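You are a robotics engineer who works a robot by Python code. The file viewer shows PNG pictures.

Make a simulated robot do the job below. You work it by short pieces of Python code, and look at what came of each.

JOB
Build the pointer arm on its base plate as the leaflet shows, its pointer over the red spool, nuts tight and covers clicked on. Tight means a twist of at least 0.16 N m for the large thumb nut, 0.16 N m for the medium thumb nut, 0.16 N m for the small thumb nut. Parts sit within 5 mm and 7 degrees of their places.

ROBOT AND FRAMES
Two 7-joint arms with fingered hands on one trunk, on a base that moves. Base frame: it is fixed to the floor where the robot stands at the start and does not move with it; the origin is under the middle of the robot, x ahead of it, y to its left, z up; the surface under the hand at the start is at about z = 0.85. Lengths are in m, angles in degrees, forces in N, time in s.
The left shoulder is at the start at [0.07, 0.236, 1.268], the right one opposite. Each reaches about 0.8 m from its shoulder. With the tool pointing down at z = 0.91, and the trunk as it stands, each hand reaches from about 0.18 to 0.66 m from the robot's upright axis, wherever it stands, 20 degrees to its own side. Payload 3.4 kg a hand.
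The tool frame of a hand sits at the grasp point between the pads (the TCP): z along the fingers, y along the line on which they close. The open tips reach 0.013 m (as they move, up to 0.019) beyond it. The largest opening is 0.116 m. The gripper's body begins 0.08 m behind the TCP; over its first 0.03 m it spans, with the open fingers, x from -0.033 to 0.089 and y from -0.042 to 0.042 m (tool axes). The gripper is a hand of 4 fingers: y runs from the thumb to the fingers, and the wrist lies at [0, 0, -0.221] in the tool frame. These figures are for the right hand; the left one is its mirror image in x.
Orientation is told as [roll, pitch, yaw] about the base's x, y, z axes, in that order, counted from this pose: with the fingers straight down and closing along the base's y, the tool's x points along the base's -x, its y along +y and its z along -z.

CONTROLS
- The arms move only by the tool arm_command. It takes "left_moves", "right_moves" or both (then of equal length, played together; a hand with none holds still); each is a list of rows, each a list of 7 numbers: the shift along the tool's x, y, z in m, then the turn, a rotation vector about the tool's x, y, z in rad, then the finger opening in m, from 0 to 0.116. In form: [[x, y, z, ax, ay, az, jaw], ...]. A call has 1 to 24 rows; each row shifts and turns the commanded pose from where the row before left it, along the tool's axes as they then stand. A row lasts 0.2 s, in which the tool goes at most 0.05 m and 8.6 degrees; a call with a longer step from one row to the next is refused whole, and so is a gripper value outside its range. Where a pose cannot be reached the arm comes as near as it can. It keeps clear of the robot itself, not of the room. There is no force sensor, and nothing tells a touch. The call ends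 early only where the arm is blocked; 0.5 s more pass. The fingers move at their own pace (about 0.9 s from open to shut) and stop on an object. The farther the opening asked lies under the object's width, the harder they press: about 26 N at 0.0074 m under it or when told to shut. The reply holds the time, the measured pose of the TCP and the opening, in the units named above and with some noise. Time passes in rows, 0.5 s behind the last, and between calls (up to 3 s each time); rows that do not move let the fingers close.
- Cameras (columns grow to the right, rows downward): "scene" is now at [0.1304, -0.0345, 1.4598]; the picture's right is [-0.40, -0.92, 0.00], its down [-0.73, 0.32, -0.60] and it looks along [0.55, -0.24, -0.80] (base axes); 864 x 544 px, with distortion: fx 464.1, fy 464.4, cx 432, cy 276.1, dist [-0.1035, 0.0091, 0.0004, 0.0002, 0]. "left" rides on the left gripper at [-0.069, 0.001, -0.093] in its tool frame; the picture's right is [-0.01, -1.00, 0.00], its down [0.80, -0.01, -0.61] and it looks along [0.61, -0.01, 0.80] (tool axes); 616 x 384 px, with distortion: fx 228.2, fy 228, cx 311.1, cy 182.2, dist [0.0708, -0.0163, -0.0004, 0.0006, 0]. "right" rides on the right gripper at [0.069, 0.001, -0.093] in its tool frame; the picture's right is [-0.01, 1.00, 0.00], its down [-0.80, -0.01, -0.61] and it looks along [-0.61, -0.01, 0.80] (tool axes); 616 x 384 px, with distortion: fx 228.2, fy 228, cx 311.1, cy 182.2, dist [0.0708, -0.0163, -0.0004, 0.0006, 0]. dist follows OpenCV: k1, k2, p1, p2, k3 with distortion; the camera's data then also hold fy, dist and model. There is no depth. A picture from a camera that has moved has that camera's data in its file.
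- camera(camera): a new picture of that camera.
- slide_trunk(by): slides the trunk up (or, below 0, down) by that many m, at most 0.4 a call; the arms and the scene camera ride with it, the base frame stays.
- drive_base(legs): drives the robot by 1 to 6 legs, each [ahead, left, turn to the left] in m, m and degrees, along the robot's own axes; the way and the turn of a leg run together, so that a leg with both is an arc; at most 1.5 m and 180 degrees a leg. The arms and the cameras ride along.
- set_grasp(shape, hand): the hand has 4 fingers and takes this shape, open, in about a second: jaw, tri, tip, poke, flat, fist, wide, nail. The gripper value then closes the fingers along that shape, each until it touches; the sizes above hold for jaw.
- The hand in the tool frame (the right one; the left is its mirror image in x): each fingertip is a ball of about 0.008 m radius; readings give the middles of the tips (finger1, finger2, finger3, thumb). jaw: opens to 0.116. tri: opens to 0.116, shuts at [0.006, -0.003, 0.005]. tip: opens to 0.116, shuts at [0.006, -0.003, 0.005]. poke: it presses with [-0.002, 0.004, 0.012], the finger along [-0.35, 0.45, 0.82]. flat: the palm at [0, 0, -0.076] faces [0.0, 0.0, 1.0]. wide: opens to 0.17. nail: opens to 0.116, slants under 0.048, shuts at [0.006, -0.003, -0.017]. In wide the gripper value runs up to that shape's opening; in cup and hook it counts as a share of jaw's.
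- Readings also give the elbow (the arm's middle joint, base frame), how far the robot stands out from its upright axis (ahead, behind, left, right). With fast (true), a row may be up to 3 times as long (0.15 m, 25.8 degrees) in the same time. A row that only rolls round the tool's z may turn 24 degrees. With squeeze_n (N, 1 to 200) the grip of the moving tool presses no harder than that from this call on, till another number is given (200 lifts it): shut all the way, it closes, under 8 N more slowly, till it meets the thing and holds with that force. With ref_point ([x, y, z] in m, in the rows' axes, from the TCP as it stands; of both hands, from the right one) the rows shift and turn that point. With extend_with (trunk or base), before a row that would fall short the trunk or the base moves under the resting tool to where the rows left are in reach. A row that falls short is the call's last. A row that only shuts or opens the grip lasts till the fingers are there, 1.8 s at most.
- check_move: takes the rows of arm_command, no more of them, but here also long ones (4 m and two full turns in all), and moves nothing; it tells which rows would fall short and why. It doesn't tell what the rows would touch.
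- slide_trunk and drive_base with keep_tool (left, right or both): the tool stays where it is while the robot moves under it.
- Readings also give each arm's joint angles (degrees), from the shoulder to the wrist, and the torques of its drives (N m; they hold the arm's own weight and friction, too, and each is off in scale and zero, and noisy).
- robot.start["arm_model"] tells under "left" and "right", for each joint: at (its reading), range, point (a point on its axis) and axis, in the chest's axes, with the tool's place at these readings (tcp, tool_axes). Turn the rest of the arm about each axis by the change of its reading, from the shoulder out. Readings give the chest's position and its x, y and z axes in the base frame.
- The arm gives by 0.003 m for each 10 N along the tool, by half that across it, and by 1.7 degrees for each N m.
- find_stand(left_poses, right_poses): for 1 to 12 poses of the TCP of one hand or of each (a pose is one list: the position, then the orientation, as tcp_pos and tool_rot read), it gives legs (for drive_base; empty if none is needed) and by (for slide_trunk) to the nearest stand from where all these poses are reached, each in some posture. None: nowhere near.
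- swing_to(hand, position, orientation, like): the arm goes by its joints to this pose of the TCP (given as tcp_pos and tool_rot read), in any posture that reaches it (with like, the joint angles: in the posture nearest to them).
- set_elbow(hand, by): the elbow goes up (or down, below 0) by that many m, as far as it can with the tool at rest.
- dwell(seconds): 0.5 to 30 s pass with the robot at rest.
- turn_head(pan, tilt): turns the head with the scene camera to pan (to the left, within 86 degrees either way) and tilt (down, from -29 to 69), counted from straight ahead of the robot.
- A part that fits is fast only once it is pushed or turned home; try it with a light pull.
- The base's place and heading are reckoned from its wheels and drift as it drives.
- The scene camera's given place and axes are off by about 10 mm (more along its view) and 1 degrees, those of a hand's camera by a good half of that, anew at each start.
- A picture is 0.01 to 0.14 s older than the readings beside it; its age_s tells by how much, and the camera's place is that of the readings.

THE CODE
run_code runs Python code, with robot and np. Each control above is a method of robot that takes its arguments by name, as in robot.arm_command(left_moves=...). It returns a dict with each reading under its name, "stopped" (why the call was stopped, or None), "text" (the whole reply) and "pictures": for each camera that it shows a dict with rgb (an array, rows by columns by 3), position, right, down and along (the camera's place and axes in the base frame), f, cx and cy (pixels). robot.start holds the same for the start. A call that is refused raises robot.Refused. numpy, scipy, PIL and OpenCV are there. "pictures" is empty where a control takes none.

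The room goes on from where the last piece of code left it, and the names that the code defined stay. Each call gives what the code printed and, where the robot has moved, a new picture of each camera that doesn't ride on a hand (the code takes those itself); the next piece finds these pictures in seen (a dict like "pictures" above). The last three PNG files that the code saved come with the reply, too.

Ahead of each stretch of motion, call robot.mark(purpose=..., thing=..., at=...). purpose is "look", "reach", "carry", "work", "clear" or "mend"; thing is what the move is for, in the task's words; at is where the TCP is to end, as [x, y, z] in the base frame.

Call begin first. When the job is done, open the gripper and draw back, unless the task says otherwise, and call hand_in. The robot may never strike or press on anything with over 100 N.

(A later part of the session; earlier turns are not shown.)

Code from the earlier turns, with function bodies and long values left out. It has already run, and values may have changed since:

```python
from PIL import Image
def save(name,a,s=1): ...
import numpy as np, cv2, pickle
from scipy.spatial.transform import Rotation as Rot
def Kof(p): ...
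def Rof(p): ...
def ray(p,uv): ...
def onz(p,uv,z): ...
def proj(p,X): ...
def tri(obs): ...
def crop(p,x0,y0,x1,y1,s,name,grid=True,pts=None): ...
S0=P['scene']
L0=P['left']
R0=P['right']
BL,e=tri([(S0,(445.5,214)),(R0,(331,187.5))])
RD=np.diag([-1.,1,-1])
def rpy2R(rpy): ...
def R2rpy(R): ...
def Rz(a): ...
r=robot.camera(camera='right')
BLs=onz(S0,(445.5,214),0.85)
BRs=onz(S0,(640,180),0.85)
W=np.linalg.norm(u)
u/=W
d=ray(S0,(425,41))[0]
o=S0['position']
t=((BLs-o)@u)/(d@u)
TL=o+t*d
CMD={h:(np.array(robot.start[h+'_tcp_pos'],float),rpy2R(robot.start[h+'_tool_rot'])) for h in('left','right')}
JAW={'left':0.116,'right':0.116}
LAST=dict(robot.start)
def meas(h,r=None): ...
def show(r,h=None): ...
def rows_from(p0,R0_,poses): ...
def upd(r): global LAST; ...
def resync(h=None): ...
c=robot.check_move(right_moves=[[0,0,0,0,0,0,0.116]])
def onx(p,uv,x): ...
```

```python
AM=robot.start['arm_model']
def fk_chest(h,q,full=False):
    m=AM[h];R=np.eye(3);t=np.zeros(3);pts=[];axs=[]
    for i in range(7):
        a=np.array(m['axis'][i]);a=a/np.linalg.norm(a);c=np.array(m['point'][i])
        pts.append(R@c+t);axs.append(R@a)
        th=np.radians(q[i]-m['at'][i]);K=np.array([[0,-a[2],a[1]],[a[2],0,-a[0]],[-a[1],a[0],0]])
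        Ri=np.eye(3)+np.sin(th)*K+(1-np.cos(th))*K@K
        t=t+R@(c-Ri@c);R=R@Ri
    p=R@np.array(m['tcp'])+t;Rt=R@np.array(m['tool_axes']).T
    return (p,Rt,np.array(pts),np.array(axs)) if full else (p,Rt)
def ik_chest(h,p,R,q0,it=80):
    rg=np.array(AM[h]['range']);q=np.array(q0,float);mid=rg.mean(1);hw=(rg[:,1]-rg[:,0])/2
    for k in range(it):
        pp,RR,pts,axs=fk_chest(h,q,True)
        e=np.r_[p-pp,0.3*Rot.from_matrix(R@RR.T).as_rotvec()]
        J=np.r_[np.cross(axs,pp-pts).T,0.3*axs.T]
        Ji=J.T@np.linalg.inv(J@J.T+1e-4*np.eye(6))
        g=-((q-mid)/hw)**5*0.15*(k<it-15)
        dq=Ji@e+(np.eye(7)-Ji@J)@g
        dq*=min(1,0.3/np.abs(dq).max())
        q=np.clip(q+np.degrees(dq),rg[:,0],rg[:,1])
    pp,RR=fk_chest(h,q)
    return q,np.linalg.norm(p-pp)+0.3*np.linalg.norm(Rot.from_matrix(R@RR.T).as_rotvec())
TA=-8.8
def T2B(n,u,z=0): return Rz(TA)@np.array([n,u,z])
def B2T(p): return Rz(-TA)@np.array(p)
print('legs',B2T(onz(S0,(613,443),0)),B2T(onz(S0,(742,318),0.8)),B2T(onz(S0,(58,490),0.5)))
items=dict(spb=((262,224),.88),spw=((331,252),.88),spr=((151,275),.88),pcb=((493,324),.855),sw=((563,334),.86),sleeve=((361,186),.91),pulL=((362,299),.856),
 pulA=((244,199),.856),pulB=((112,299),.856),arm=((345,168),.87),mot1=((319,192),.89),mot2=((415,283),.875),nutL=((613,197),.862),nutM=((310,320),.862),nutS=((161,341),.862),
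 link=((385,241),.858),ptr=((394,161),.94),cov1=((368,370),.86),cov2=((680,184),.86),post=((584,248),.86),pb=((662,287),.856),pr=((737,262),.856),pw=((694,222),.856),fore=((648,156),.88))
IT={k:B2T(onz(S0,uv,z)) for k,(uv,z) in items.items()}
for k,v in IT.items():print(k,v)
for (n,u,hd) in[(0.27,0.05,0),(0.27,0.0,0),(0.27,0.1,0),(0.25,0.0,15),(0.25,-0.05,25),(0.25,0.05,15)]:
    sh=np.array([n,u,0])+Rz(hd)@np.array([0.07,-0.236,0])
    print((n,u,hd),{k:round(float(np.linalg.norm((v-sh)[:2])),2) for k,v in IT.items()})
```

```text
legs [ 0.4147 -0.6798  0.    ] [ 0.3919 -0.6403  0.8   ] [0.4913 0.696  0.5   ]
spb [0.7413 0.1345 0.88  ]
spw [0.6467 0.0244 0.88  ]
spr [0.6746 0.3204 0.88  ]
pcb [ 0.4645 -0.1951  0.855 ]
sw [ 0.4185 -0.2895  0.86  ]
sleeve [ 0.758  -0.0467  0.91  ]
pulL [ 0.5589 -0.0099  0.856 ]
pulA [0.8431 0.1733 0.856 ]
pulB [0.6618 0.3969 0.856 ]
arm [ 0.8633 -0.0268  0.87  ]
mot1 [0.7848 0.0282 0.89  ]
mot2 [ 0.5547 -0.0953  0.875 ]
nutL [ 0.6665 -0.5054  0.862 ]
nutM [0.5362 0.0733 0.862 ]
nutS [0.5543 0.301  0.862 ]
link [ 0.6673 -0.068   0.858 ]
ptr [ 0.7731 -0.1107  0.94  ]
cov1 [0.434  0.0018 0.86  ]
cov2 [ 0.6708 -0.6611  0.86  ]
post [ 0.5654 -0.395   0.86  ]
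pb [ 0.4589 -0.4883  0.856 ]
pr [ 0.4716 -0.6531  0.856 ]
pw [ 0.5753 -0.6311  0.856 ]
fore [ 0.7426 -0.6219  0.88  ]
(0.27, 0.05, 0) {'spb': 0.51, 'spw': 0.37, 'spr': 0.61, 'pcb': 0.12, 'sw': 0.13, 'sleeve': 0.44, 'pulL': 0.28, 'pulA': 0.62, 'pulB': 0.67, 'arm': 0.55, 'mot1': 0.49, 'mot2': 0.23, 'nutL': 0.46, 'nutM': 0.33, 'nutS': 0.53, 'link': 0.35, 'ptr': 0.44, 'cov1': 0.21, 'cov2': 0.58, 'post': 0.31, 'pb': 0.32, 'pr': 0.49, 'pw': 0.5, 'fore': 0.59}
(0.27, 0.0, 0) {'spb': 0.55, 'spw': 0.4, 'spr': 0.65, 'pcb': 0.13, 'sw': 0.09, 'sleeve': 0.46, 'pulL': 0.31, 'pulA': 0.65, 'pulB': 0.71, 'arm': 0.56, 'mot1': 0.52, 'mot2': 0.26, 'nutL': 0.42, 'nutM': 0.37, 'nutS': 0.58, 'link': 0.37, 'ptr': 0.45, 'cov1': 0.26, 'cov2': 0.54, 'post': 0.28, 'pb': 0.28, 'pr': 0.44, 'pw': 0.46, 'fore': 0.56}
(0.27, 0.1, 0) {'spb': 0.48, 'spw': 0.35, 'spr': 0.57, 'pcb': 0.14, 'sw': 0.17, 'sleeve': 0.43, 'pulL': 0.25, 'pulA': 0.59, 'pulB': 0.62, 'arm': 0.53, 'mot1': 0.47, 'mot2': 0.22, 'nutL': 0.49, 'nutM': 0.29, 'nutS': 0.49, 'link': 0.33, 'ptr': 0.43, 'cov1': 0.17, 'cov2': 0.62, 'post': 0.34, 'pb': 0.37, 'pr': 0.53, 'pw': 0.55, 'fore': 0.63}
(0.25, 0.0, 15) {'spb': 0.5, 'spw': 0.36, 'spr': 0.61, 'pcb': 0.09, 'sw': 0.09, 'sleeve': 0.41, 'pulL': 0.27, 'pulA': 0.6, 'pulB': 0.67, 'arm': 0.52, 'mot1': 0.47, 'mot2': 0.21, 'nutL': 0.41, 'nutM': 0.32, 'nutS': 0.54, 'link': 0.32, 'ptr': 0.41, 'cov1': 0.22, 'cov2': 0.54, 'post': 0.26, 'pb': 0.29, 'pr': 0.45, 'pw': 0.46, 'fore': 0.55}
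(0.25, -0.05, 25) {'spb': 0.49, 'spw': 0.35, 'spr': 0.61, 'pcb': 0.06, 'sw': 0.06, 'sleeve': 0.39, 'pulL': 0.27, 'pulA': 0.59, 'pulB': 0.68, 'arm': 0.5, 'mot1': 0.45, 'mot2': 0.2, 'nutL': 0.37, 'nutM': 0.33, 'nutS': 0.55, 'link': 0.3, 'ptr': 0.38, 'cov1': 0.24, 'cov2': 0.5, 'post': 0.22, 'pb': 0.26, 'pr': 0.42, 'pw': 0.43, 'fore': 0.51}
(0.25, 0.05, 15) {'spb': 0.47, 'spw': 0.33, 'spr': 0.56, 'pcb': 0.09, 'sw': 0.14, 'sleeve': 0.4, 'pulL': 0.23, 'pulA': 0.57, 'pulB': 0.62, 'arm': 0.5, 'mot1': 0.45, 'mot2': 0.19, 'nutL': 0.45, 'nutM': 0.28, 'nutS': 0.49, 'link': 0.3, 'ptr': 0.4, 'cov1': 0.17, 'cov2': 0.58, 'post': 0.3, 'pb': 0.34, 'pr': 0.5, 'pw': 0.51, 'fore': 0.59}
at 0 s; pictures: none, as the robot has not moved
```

```python
print('shelf',[onz(L0,(205,95),z) for z in(0,0.1)],[onx(L0,(10,235),x) for x in (0.1,0.2,0.25)])
# work frame W = table frame; FR maps odometry frame -> W
FR={'a':-TA,'b':np.zeros(3),'id':0}
def O2W(p,R=None):
    A=Rz(FR['a']);q=A@np.array(p,float)+FR['b']
    return q if R is None else (q,A@R)
def W2O(p,R=None):
    A=Rz(-FR['a']);q=A@(np.array(p,float)-FR['b'])
    return q if R is None else (q,A@R)
def cmdW(h='right'): return O2W(*CMD[h])
def measW(h='right',r=None): return O2W(*meas(h,r))
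def Rw(yaw,pitch=0,roll=0): return rpy2R([roll,pitch,yaw])
def plan(h,wps,smooth=0.4):
    # wps: list of (p,R,jaw,v[,w]) in W; None keeps the value
    p,R=cmdW(h);j=JAW[h];T=[0];Ps=[p];Qs=[R];Js=[j]
    for w in wps:
        w=list(w)+[None]*(5-len(w))
        p1=p if w[0] is None else np.array(w[0],float);R1=R if w[1] is None else w[1];j1=j if w[2] is None else w[2]
        v=w[3] or 0.22;om=w[4] or 41
        ang=np.degrees(np.linalg.norm(Rot.from_matrix(R.T@R1).as_rotvec()))
        dt=max(np.linalg.norm(p1-p)/v,ang/om,abs(j1-j)/0.13,0.02)
        T.append(T[-1]+dt);Ps.append(p1);Qs.append(R1);Js.append(j1);p,R,j=p1,R1,j1
    from scipy.spatial.transform import Slerp
    T=np.array(T);n=int(np.ceil((T[-1]+smooth)/0.2-1e-6));T=T*(n*0.2-smooth)/T[-1]
    sl=Slerp(T,Rot.from_matrix(np.array(Qs)));Ps=np.array(Ps);out=[]
    for k in range(1,n+1):
        ts=np.clip(k*0.2-np.linspace(0,smooth,9),0,T[-1])
        pp=np.array([np.interp(ts,T,Ps[:,i]).mean() for i in range(3)])
        out.append((pp,sl(ts).mean().as_matrix(),float(np.interp(ts,T,Js).mean())))
    out[-1]=(Ps[-1],Qs[-1],Js[-1])
    return out
def torows(h,poses):
    return rows_from(*CMD[h],[(*W2O(p,R),j) for p,R,j in poses])
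def run(poses,h='right',other=None,quiet=False,**kw):
    oh='left' if h=='right' else 'right'
    if other is not None:
        n=max(len(poses),len(other));poses=poses+[poses[-1]]*(n-len(poses));other=other+[other[-1]]*(n-len(other))
    nch=int(np.ceil(len(poses)/24));sz=int(np.ceil(len(poses)/nch))
    for i in range(0,len(poses),sz):
        ch=poses[i:i+sz];a={h+'_moves':torows(h,ch)}
        if other is not None: a[oh+'_moves']=torows(oh,other[i:i+sz])
        r=upd(robot.arm_command(**a,**kw))
        CMD[h]=W2O(ch[-1][0],ch[-1][1]);JAW[h]=ch[-1][2]
        if other is not None:
            o=other[i:i+sz][-1];CMD[oh]=W2O(o[0],o[1]);JAW[oh]=o[2]
        if r['stopped']:
            print('STOPPED',r['stopped']);print(r['text']);resync();break
    if not quiet: st(h)
    return r
def st(h='right'):
    p,R=measW(h);pc,Rc=cmdW(h)
    print(h,'t=%.1f'%LAST['time'],'W',p,R2rpy(R).round(1),'err mm',((p-pc)*1000).round(1),'deg',np.degrees(Rot.from_matrix(R@Rc.T).as_rotvec()).round(2),'op',LAST[h+'_opening'],'q',LAST[h+'_joint angles'],'tq',LAST[h+'_joint torques'],'chest z',LAST['chest position'][2])
def go(wps,h='right',smooth=0.4,**kw): return run(plan(h,wps,smooth),h,**kw)
def chk(wps,h='right'):
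    poses=plan(h,wps);k=int(np.ceil(len(poses)/23));ps=poses[::-1][::k][::-1]
    c=robot.check_move(**{h+'_moves':torows(h,ps)});print(len(poses),'rows:',c['text'].split('\nright fingertips')[0].split('\nleft fingertips')[0]);return c
def mark(purpose,thing,p): robot.mark(purpose=purpose,thing=thing,at=[round(float(x),4) for x in W2O(p)])
PICS={}
def snap(name,c='right',n=4):
    ps=[robot.camera(camera=c)['pictures'][c] for i in range(n)]
    p=dict(ps[0]);p['rgb']=np.clip(np.mean([q['rgb'].astype(float) for q in ps],0)+.5,0,255).astype(np.uint8)
    p['position']=np.mean([q['position'] for q in ps],0)
    p['sd']=np.std([q['position'] for q in ps],0)
    R=Rot.from_matrix([Rof(q) for q in ps]).mean().as_matrix();p['right'],p['down'],p['along']=R
    p['cam']=c;p['fid']=FR['id'];p['read']={k:v for k,v in LAST.items() if k not in('pictures','text','arm_model')}
    PICS[name]=p;return p
for nme,p,c in(('S0',S0,'scene'),('L0',L0,'left'),('R0',R0,'right')):
    snap(nme,c,6);print(nme,PICS[nme]['sd'],np.abs(PICS[nme]['rgb'].astype(float)-p['rgb']).mean())
mark('look','the leaflet',(0.64,-0.32,1.215))
r=upd(robot.drive_base(legs=[[0.253,0.031,-8.8]]));print(r['text']);resync();FR['id']=1
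```

```text
shelf [array([0.1658, 0.6737, 0.    ]), array([0.1964, 0.6293, 0.1   ])] [array([0.1   , 0.8189, 0.9346]), array([0.2   , 0.6634, 1.0183]), array([0.25  , 0.5856, 1.0602])]
S0 [0. 0. 0.] 0.6447886880446623
L0 [0. 0. 0.] 8.2548405370671
R0 [0. 0. 0.] 6.43458299512987
time: 2.9
left_tcp_pos: [0.7613, 0.013, 1.2386]
left_tool_rot: [0.1, 0.1, -8.7]
left_opening: 0.116
left_shape: jaw
left_fingertips: [[-0.0191, 0.0654, 0.0049], [0.0195, 0.0661, 0.0049], [0.0194, -0.0658, 0.0051], [-0.0192, -0.0664, 0.0054]]
left_joint angles: [101.0, 18.6, -70.1, 73.5, -86.1, 115.3, -32.4]
left_joint torques: [11.89, -0.2, 4.65, 0.2, 0.1, -0.29, 0.15]
left_elbow: [0.6245, 0.2547, 1.3291]
right_tcp_pos: [0.5753, -0.4125, 1.2151]
right_tool_rot: [0.0, 0.1, -8.9]
right_opening: 0.1158
right_shape: jaw
right_fingertips: [[0.0186, 0.0656, 0.0049], [-0.0192, 0.066, 0.0049], [-0.0186, -0.0652, 0.0056], [0.0188, -0.0669, 0.0043]]
right_joint angles: [1.2, 121.7, 12.5, 109.9, -55.7, 90.7, 113.4]
right_joint torques: [5.61, 7.19, 5.38, -3.41, 0.18, 0.01, 0.05]
right_elbow: [0.2719, -0.4654, 1.4199]
trunk travel left (down, up): [-0.775, 0.165]
robot x, y, heading: [0.2506, 0.0108, -8.8]
stands out: [0.6, 0.263, 0.371, 0.542]
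chest position: [0.254, 0.008, 1.2681]
chest axes: [[0.9883, -0.1528, -0.0019], [0.1528, 0.9883, 0.0011], [0.0017, -0.0014, 1.0]]
head pan, tilt: [-23.3, 52.8]
at 3 s; pictures: scene
```

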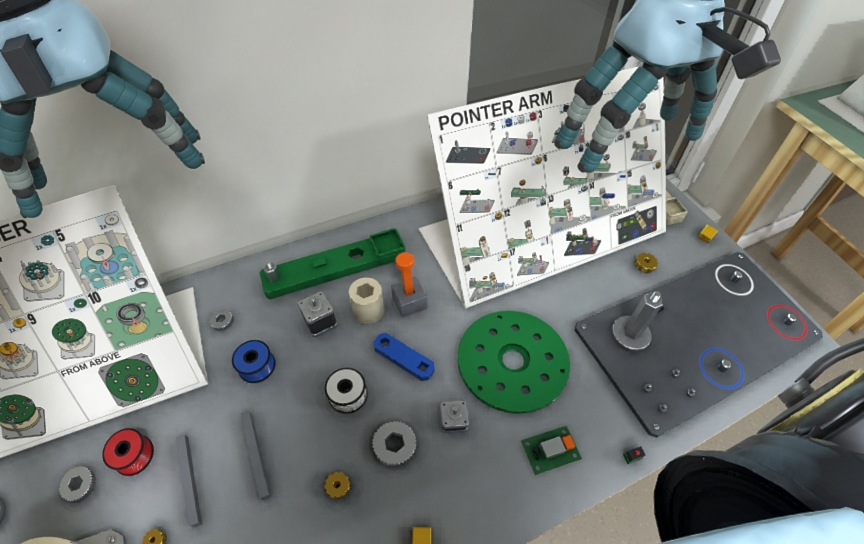

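```python
a=robot.camera(camera='right')['pictures']['right'];b=robot.camera(camera='right')['pictures']['right']
print(np.abs(a['rgb'].astype(float)-b['rgb']).mean(),a['rgb'].mean(),b['rgb'].mean(),a['age_s'],b['age_s'])
S1=snap('S1','scene');L1=snap('L1','left');R1=snap('R1','right')
for n,(a,b) in dict(TL=((425,41),(428,114)),BL=((445.5,214),(467,307)),BR=((640,180),(666,233)),post=((599,205),(656,296))).items():
    X,e=tri([(S0,a),(S1,b)]);print(n,O2W(X),e)
save('r.png',R1['rgb'][::-1,::-1].copy(),2);save('l.png',L1['rgb'],2)
def camoff(h='right'):
    return np.array([0.069 if h=='right' else -0.069,0.001,-0.093])
V=[]
for u in(-0.28,-0.40,-0.52):
    R=Rw(0,-22.6);ctr=np.array([0.717+0.5*0.125,u,0.85+0.866*0.125]);al=np.array([0.866,0,-0.5])
    V.append((ctr-0.172*al-R@camoff(),R))
print(V[0][0])
chk([(V[0][0]+[-0.04,0,0.06],V[0][1]),V[0],V[1],V[2]])
```

```text
9.364191580988455 129.34926271645023 119.98525432900433 0.048 0.048
TL [ 0.8868 -0.1979  1.0925] [array([ 0.9, -1. ]), array([-1.1,  1.2])]
BL [ 0.7322 -0.1978  0.8297] [array([ 1.4, -0.9]), array([-1.6,  1.2])]
BR [ 0.7339 -0.6208  0.8255] [array([ 0.7, -0.7]), array([-0.8,  0.8])]
post [ 0.5767 -0.4025  0.9513] [array([ 0.8, -0.7]), array([-0.8,  0.8])]
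[ 0.73   -0.281   0.9849]
14 rows: every row is in reach
at 3 s; pictures: scene, r.png, l.png
```

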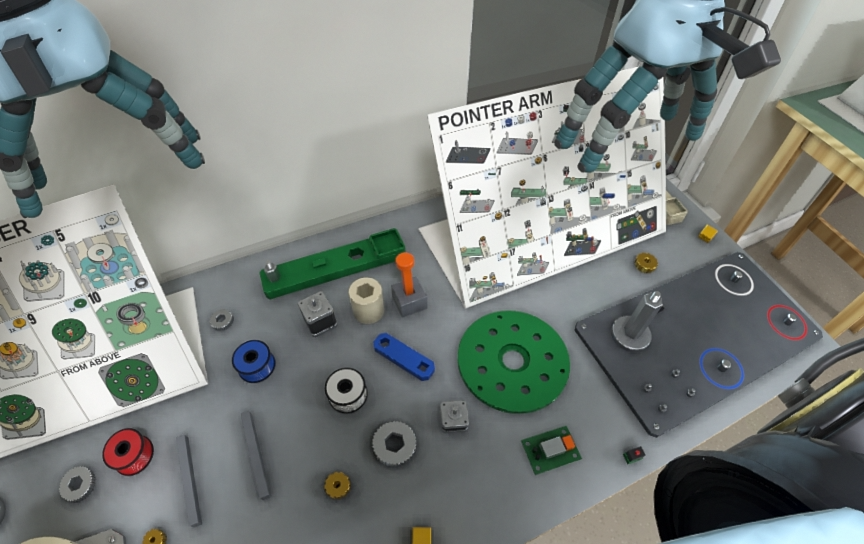

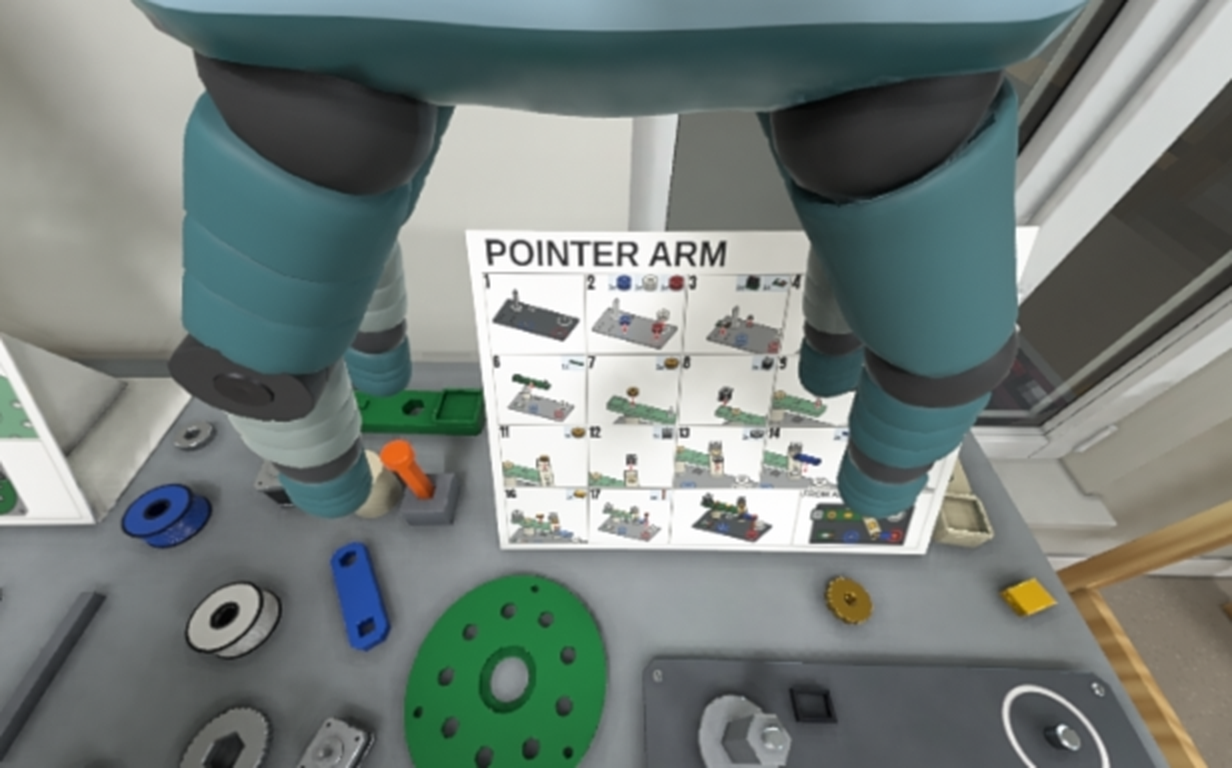

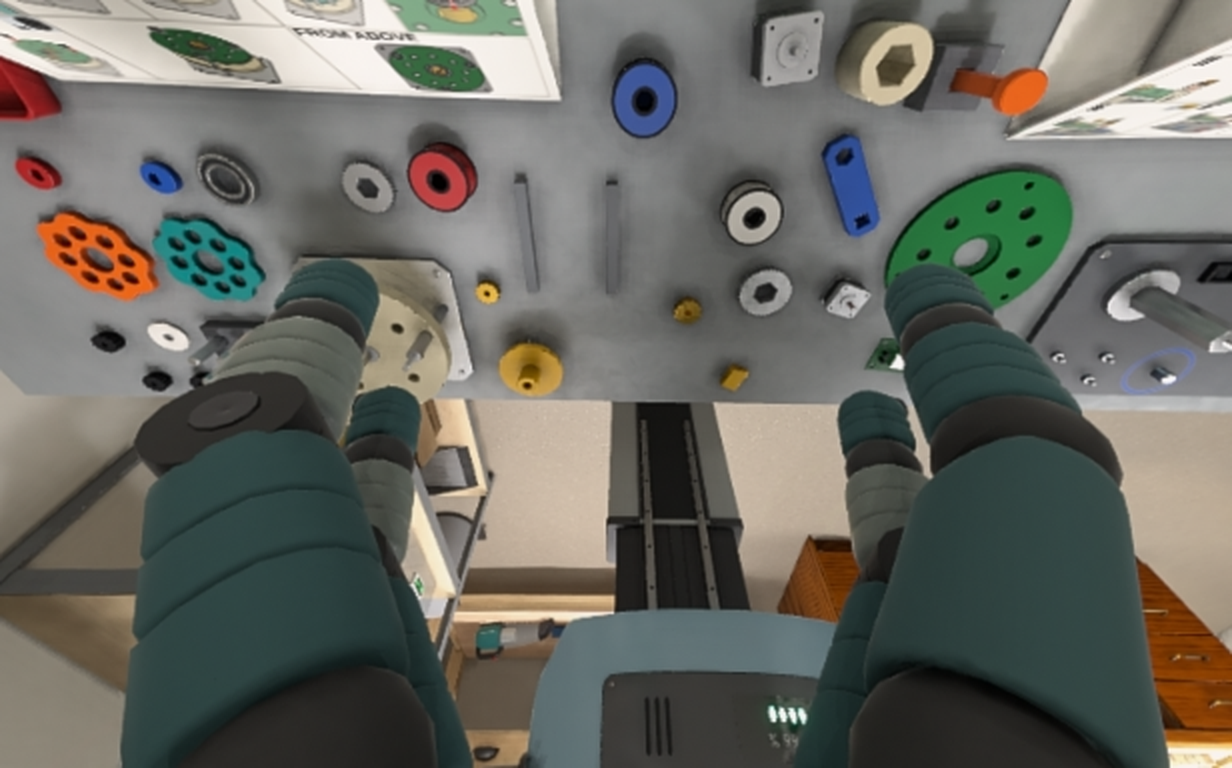

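```python
mark('look','the leaflet',V[0][0])
pl=plan('left',[((0.53,0.52,1.24),Rw(25))])
pr=plan('right',[(V[0][0]+[-0.04,0,0.06],V[0][1]),V[0]])
r=run(pr,'right',other=pl);st('left');print(r['left_elbow'],r['stands out'])
A=snap('A1');
Image.fromarray(cv2.resize(A['rgb'][::-1,::-1][40:384,190:430],None,fx=4,fy=4,interpolation=cv2.INTER_CUBIC)).save('a.png')
save('r.png',A['rgb'][::-1,::-1].copy(),2)
```

```text
right t=6.3 W [ 0.7294 -0.281   0.9863] [  0.  -22.5  -0. ] err mm [-0.6 -0.   1.4] deg [ 0.   0.1 -0. ] op 0.1158 q [-39.1, 121.2, 14.2, 118.2, -103.1, 38.6, 145.9] tq [8.84, 4.51, 5.06, -1.31, -0.11, -0.02, 0.08] chest z 1.2677
left t=6.3 W [0.5867 0.4225 1.24  ] [ 0.1  0.1 18.4] err mm [ 56.7 -97.5   0. ] deg [ 0.06  0.13 -6.6 ] op 0.116 q [168.5, 82.0, -135.4, 115.2, -67.1, 115.6, -37.3] tq [4.52, -8.0, 5.01, -0.98, 0.26, -0.13, 0.18] chest z 1.2677
[0.4288, 0.4929, 1.3225] [0.513, 0.263, 0.571, 0.543]
at 6 s; pictures: scene, a.png, r.png
```

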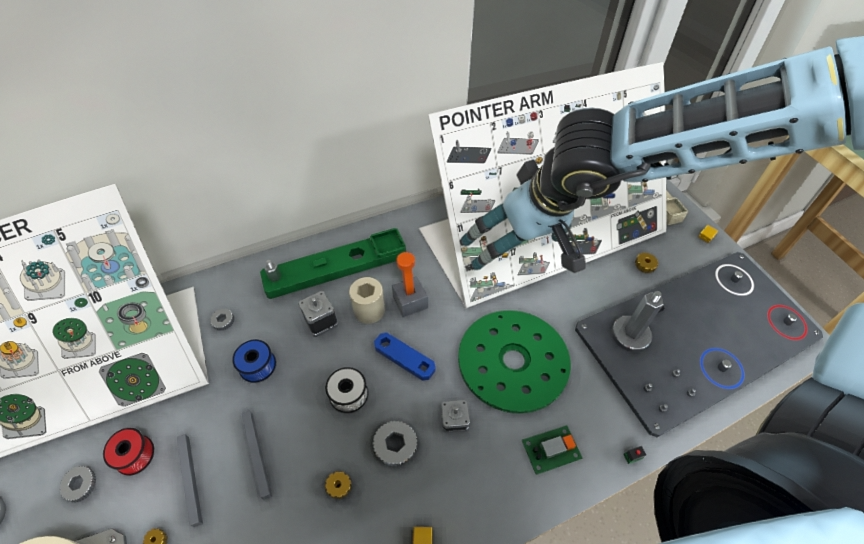

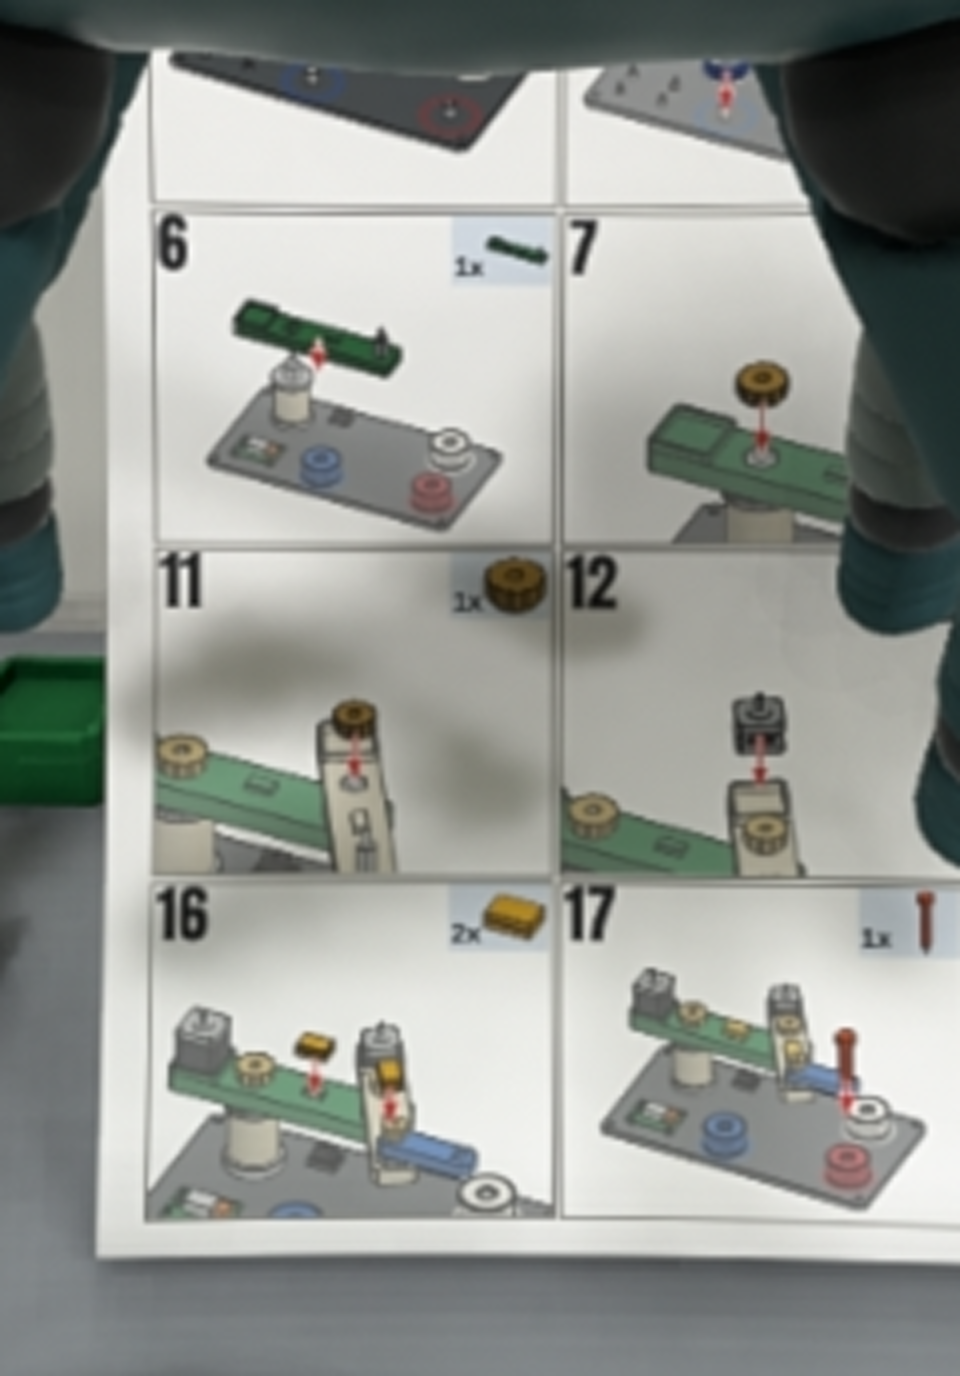

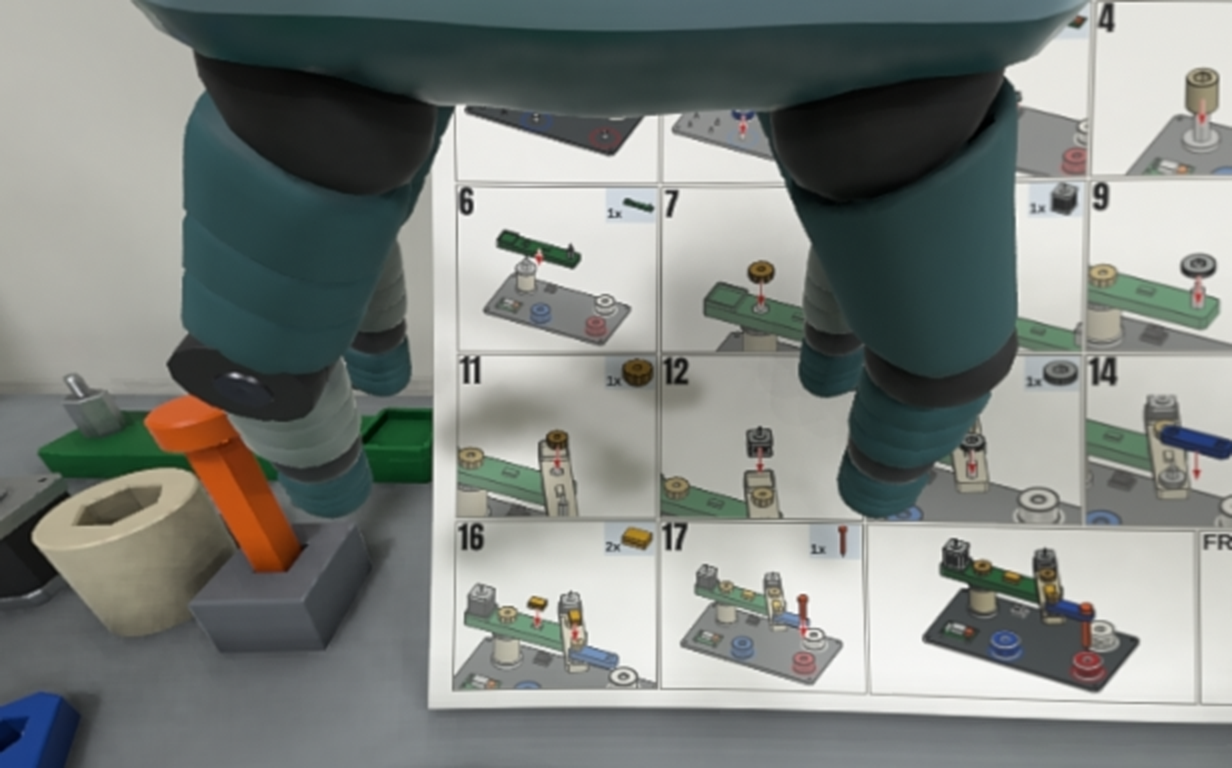

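```python
print([l for l in LAST['text'].split('\n') if 'short' in l or 'reach' in l or 'row' in l]); print([k for k in LAST if k not in robot.start])
resync('left')
dv=0.037*np.array([0.5,0,0.866])-0.008*np.array([0.866,0,-0.5])
def panelview(name,x0=190,x1=430):
    A=snap(name,n=8)
    Image.fromarray(cv2.resize(A['rgb'][::-1,::-1][40:384,x0:x1],None,fx=4,fy=4,interpolation=cv2.INTER_CUBIC)).save(name+'.png');return A
p=V[0][0]+dv;p[1]=-0.375
mark('look','the leaflet',p);go([(p,None)]);panelview('A2')
p[1]=-0.515
mark('look','the leaflet',p);go([(p,None)]);A=panelview('A3')
save('r.png',A['rgb'][::-1,::-1].copy(),2)
```

```text
['left hand out of reach, approached as far as the arm can: row 10 (row 10: joint 1, 6 at its end (1 is at the shoulder); short by 0.031 m and 2.0 degrees)']
['left hand out of reach, approached as far as the arm can', "left joints allow a turn about the tool's z of", "right joints allow a turn about the tool's z of"]
right t=7.8 W [ 0.7428 -0.373   1.0224] [  0.1 -22.5   0.1] err mm [1.2 2.  1.5] deg [0.09 0.1  0.14] op 0.1158 q [-24.2, 109.7, 5.7, 107.7, -88.4, 45.5, 116.4] tq [8.21, 7.89, 5.88, -1.89, -0.05, -0.13, 0.11] chest z 1.2677
right t=9.6 W [ 0.7424 -0.5138  1.0223] [  0.1 -22.5   0. ] err mm [0.9 1.2 1.4] deg [0.09 0.1  0.04] op 0.1158 q [-24.9, 101.1, 7.2, 82.7, -74.1, 51.1, 82.5] tq [6.74, 10.13, 6.31, -1.84, 0.06, -0.3, 0.13] chest z 1.2666
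at 10 s; pictures: scene, A2.png, A3.png, r.png
```

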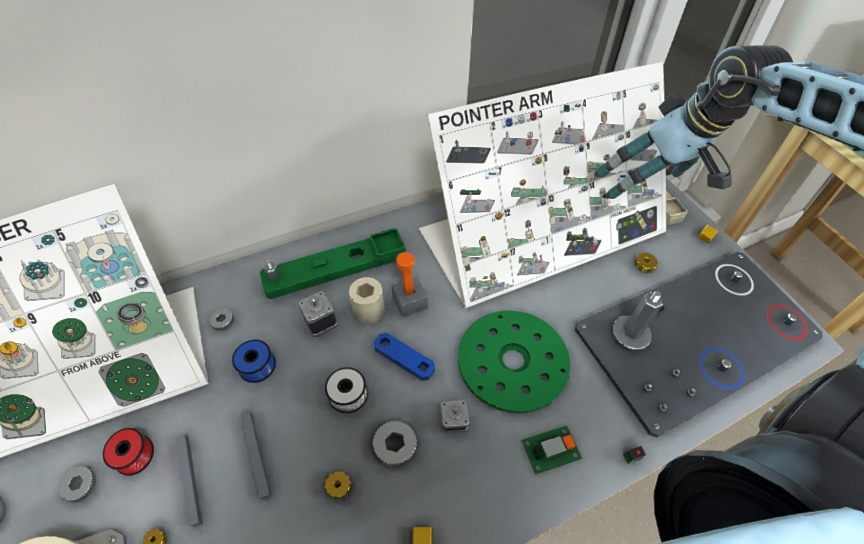

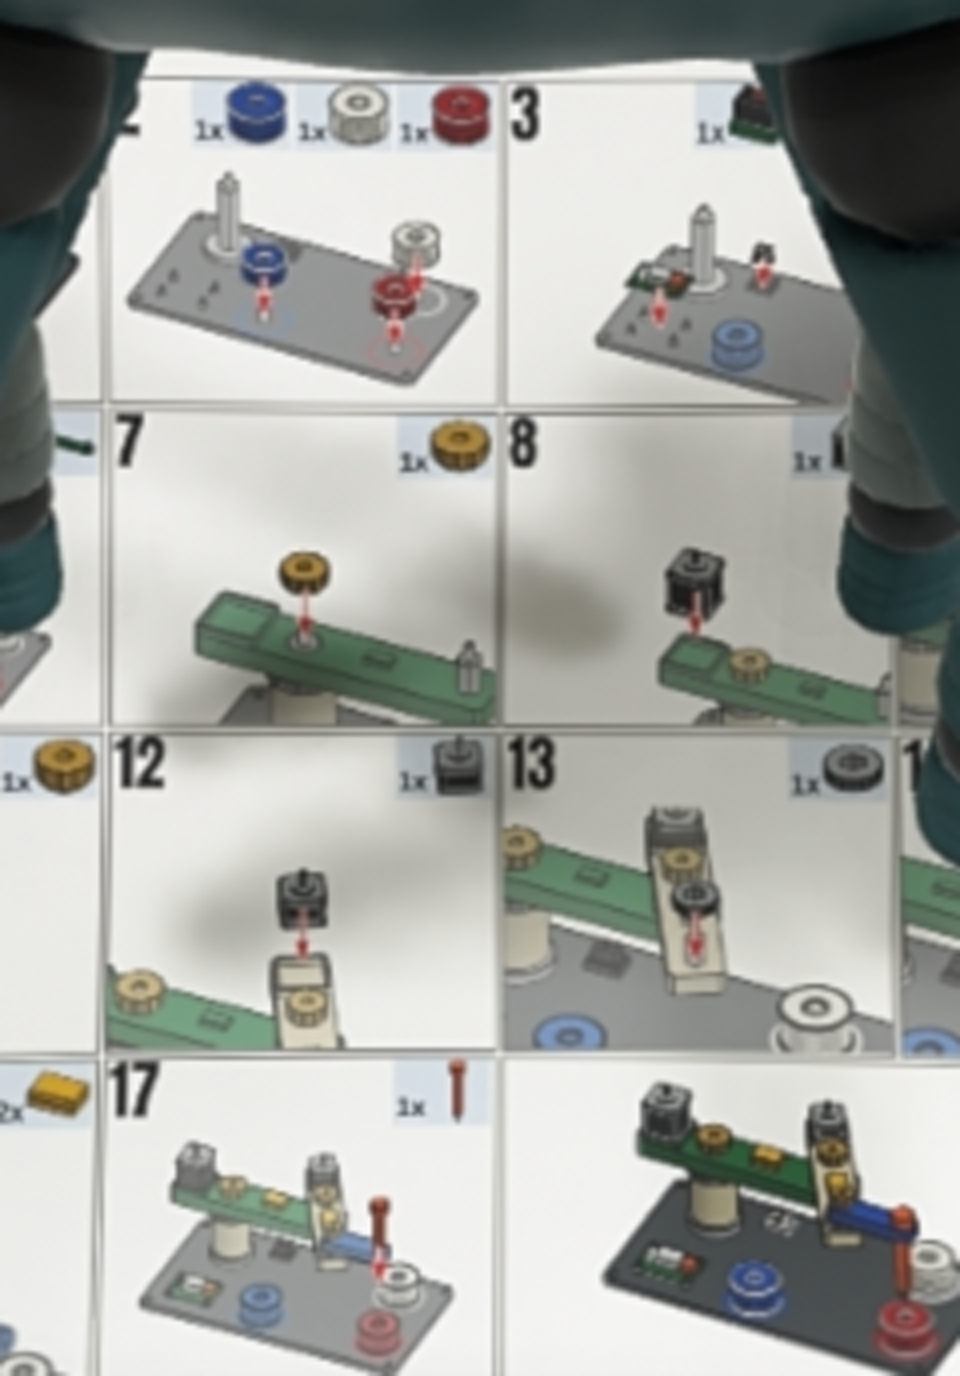

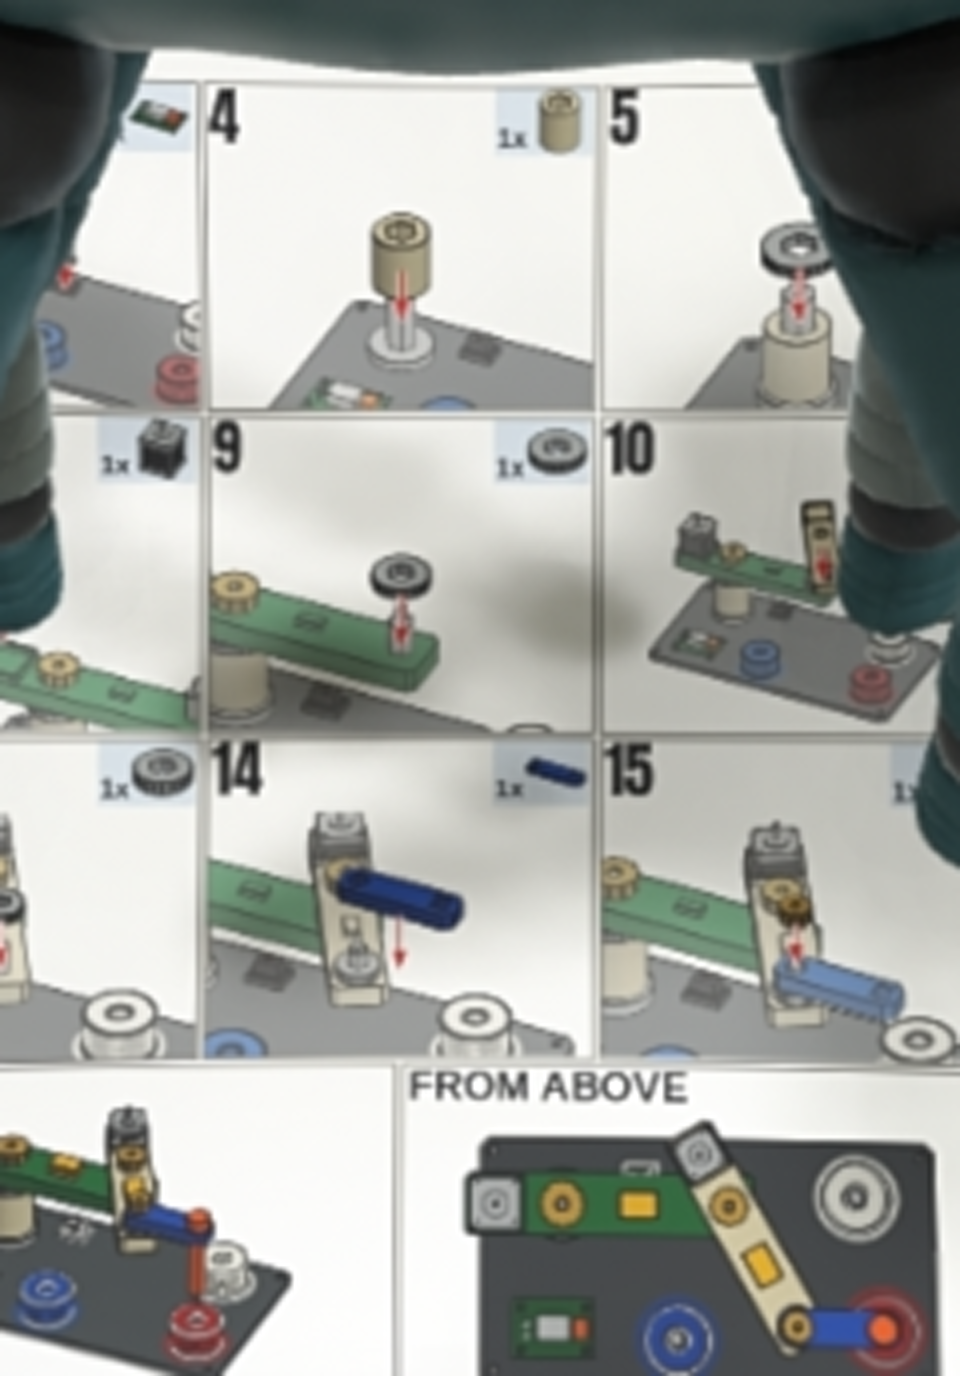

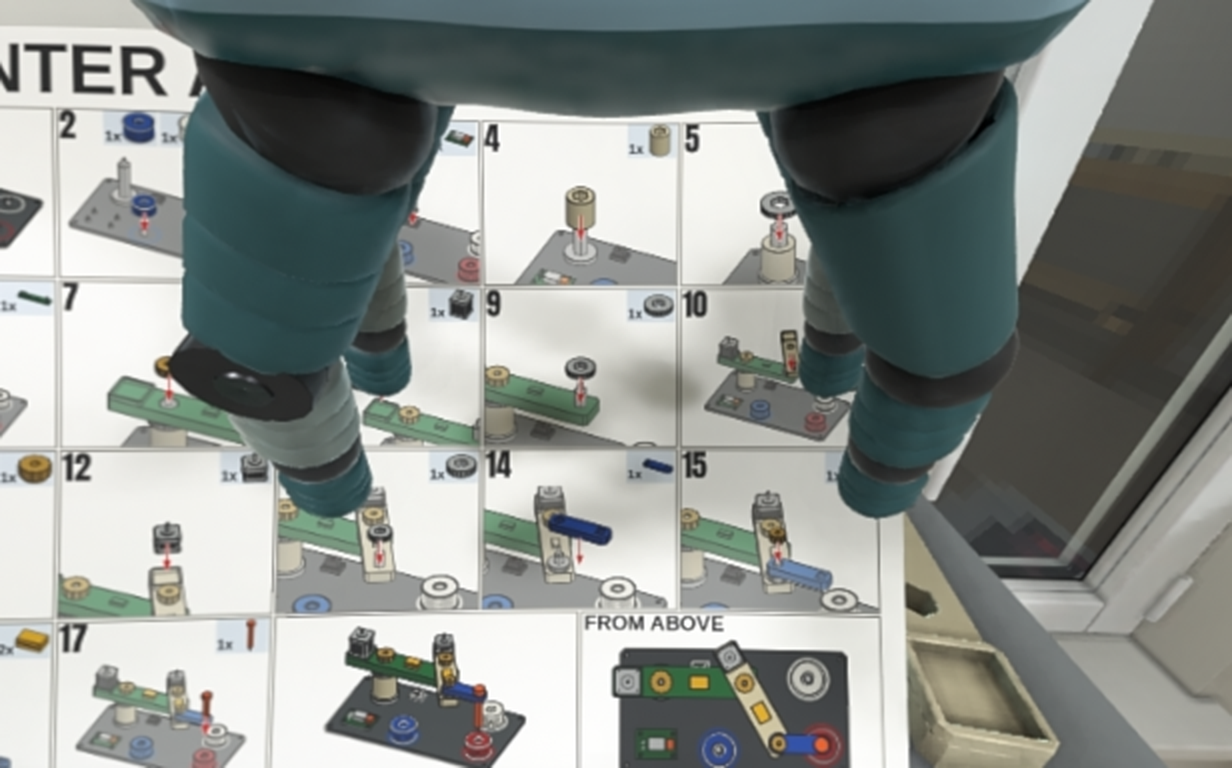

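```python
def fl(p): return p['rgb'][::-1,::-1].copy()
def sharp(im,s=6,k=1.0):
    b=cv2.GaussianBlur(im,(0,0),s);return np.clip(im.astype(float)*(1+k)-k*b,0,255).astype(np.uint8)
a=crop(fl(PICS['A2']),330,55,400,140,10,None,False);b=crop(fl(PICS['A2']),335,305,435,384,10,None,False)
Image.fromarray(sharp(a,9)).save('a.png');Image.fromarray(sharp(b,9)).save('b.png')
Image.fromarray(sharp(crop(fl(PICS['A3']),300,315,430,384,10,None,False),9)).save('c.png')
print([(k,LAST[k]) for k in LAST if k not in robot.start])
```

```text
[("right joints allow a turn about the tool's z of", [150.0, -250.0])]
at 10 s; pictures: a.png, b.png, c.png
```

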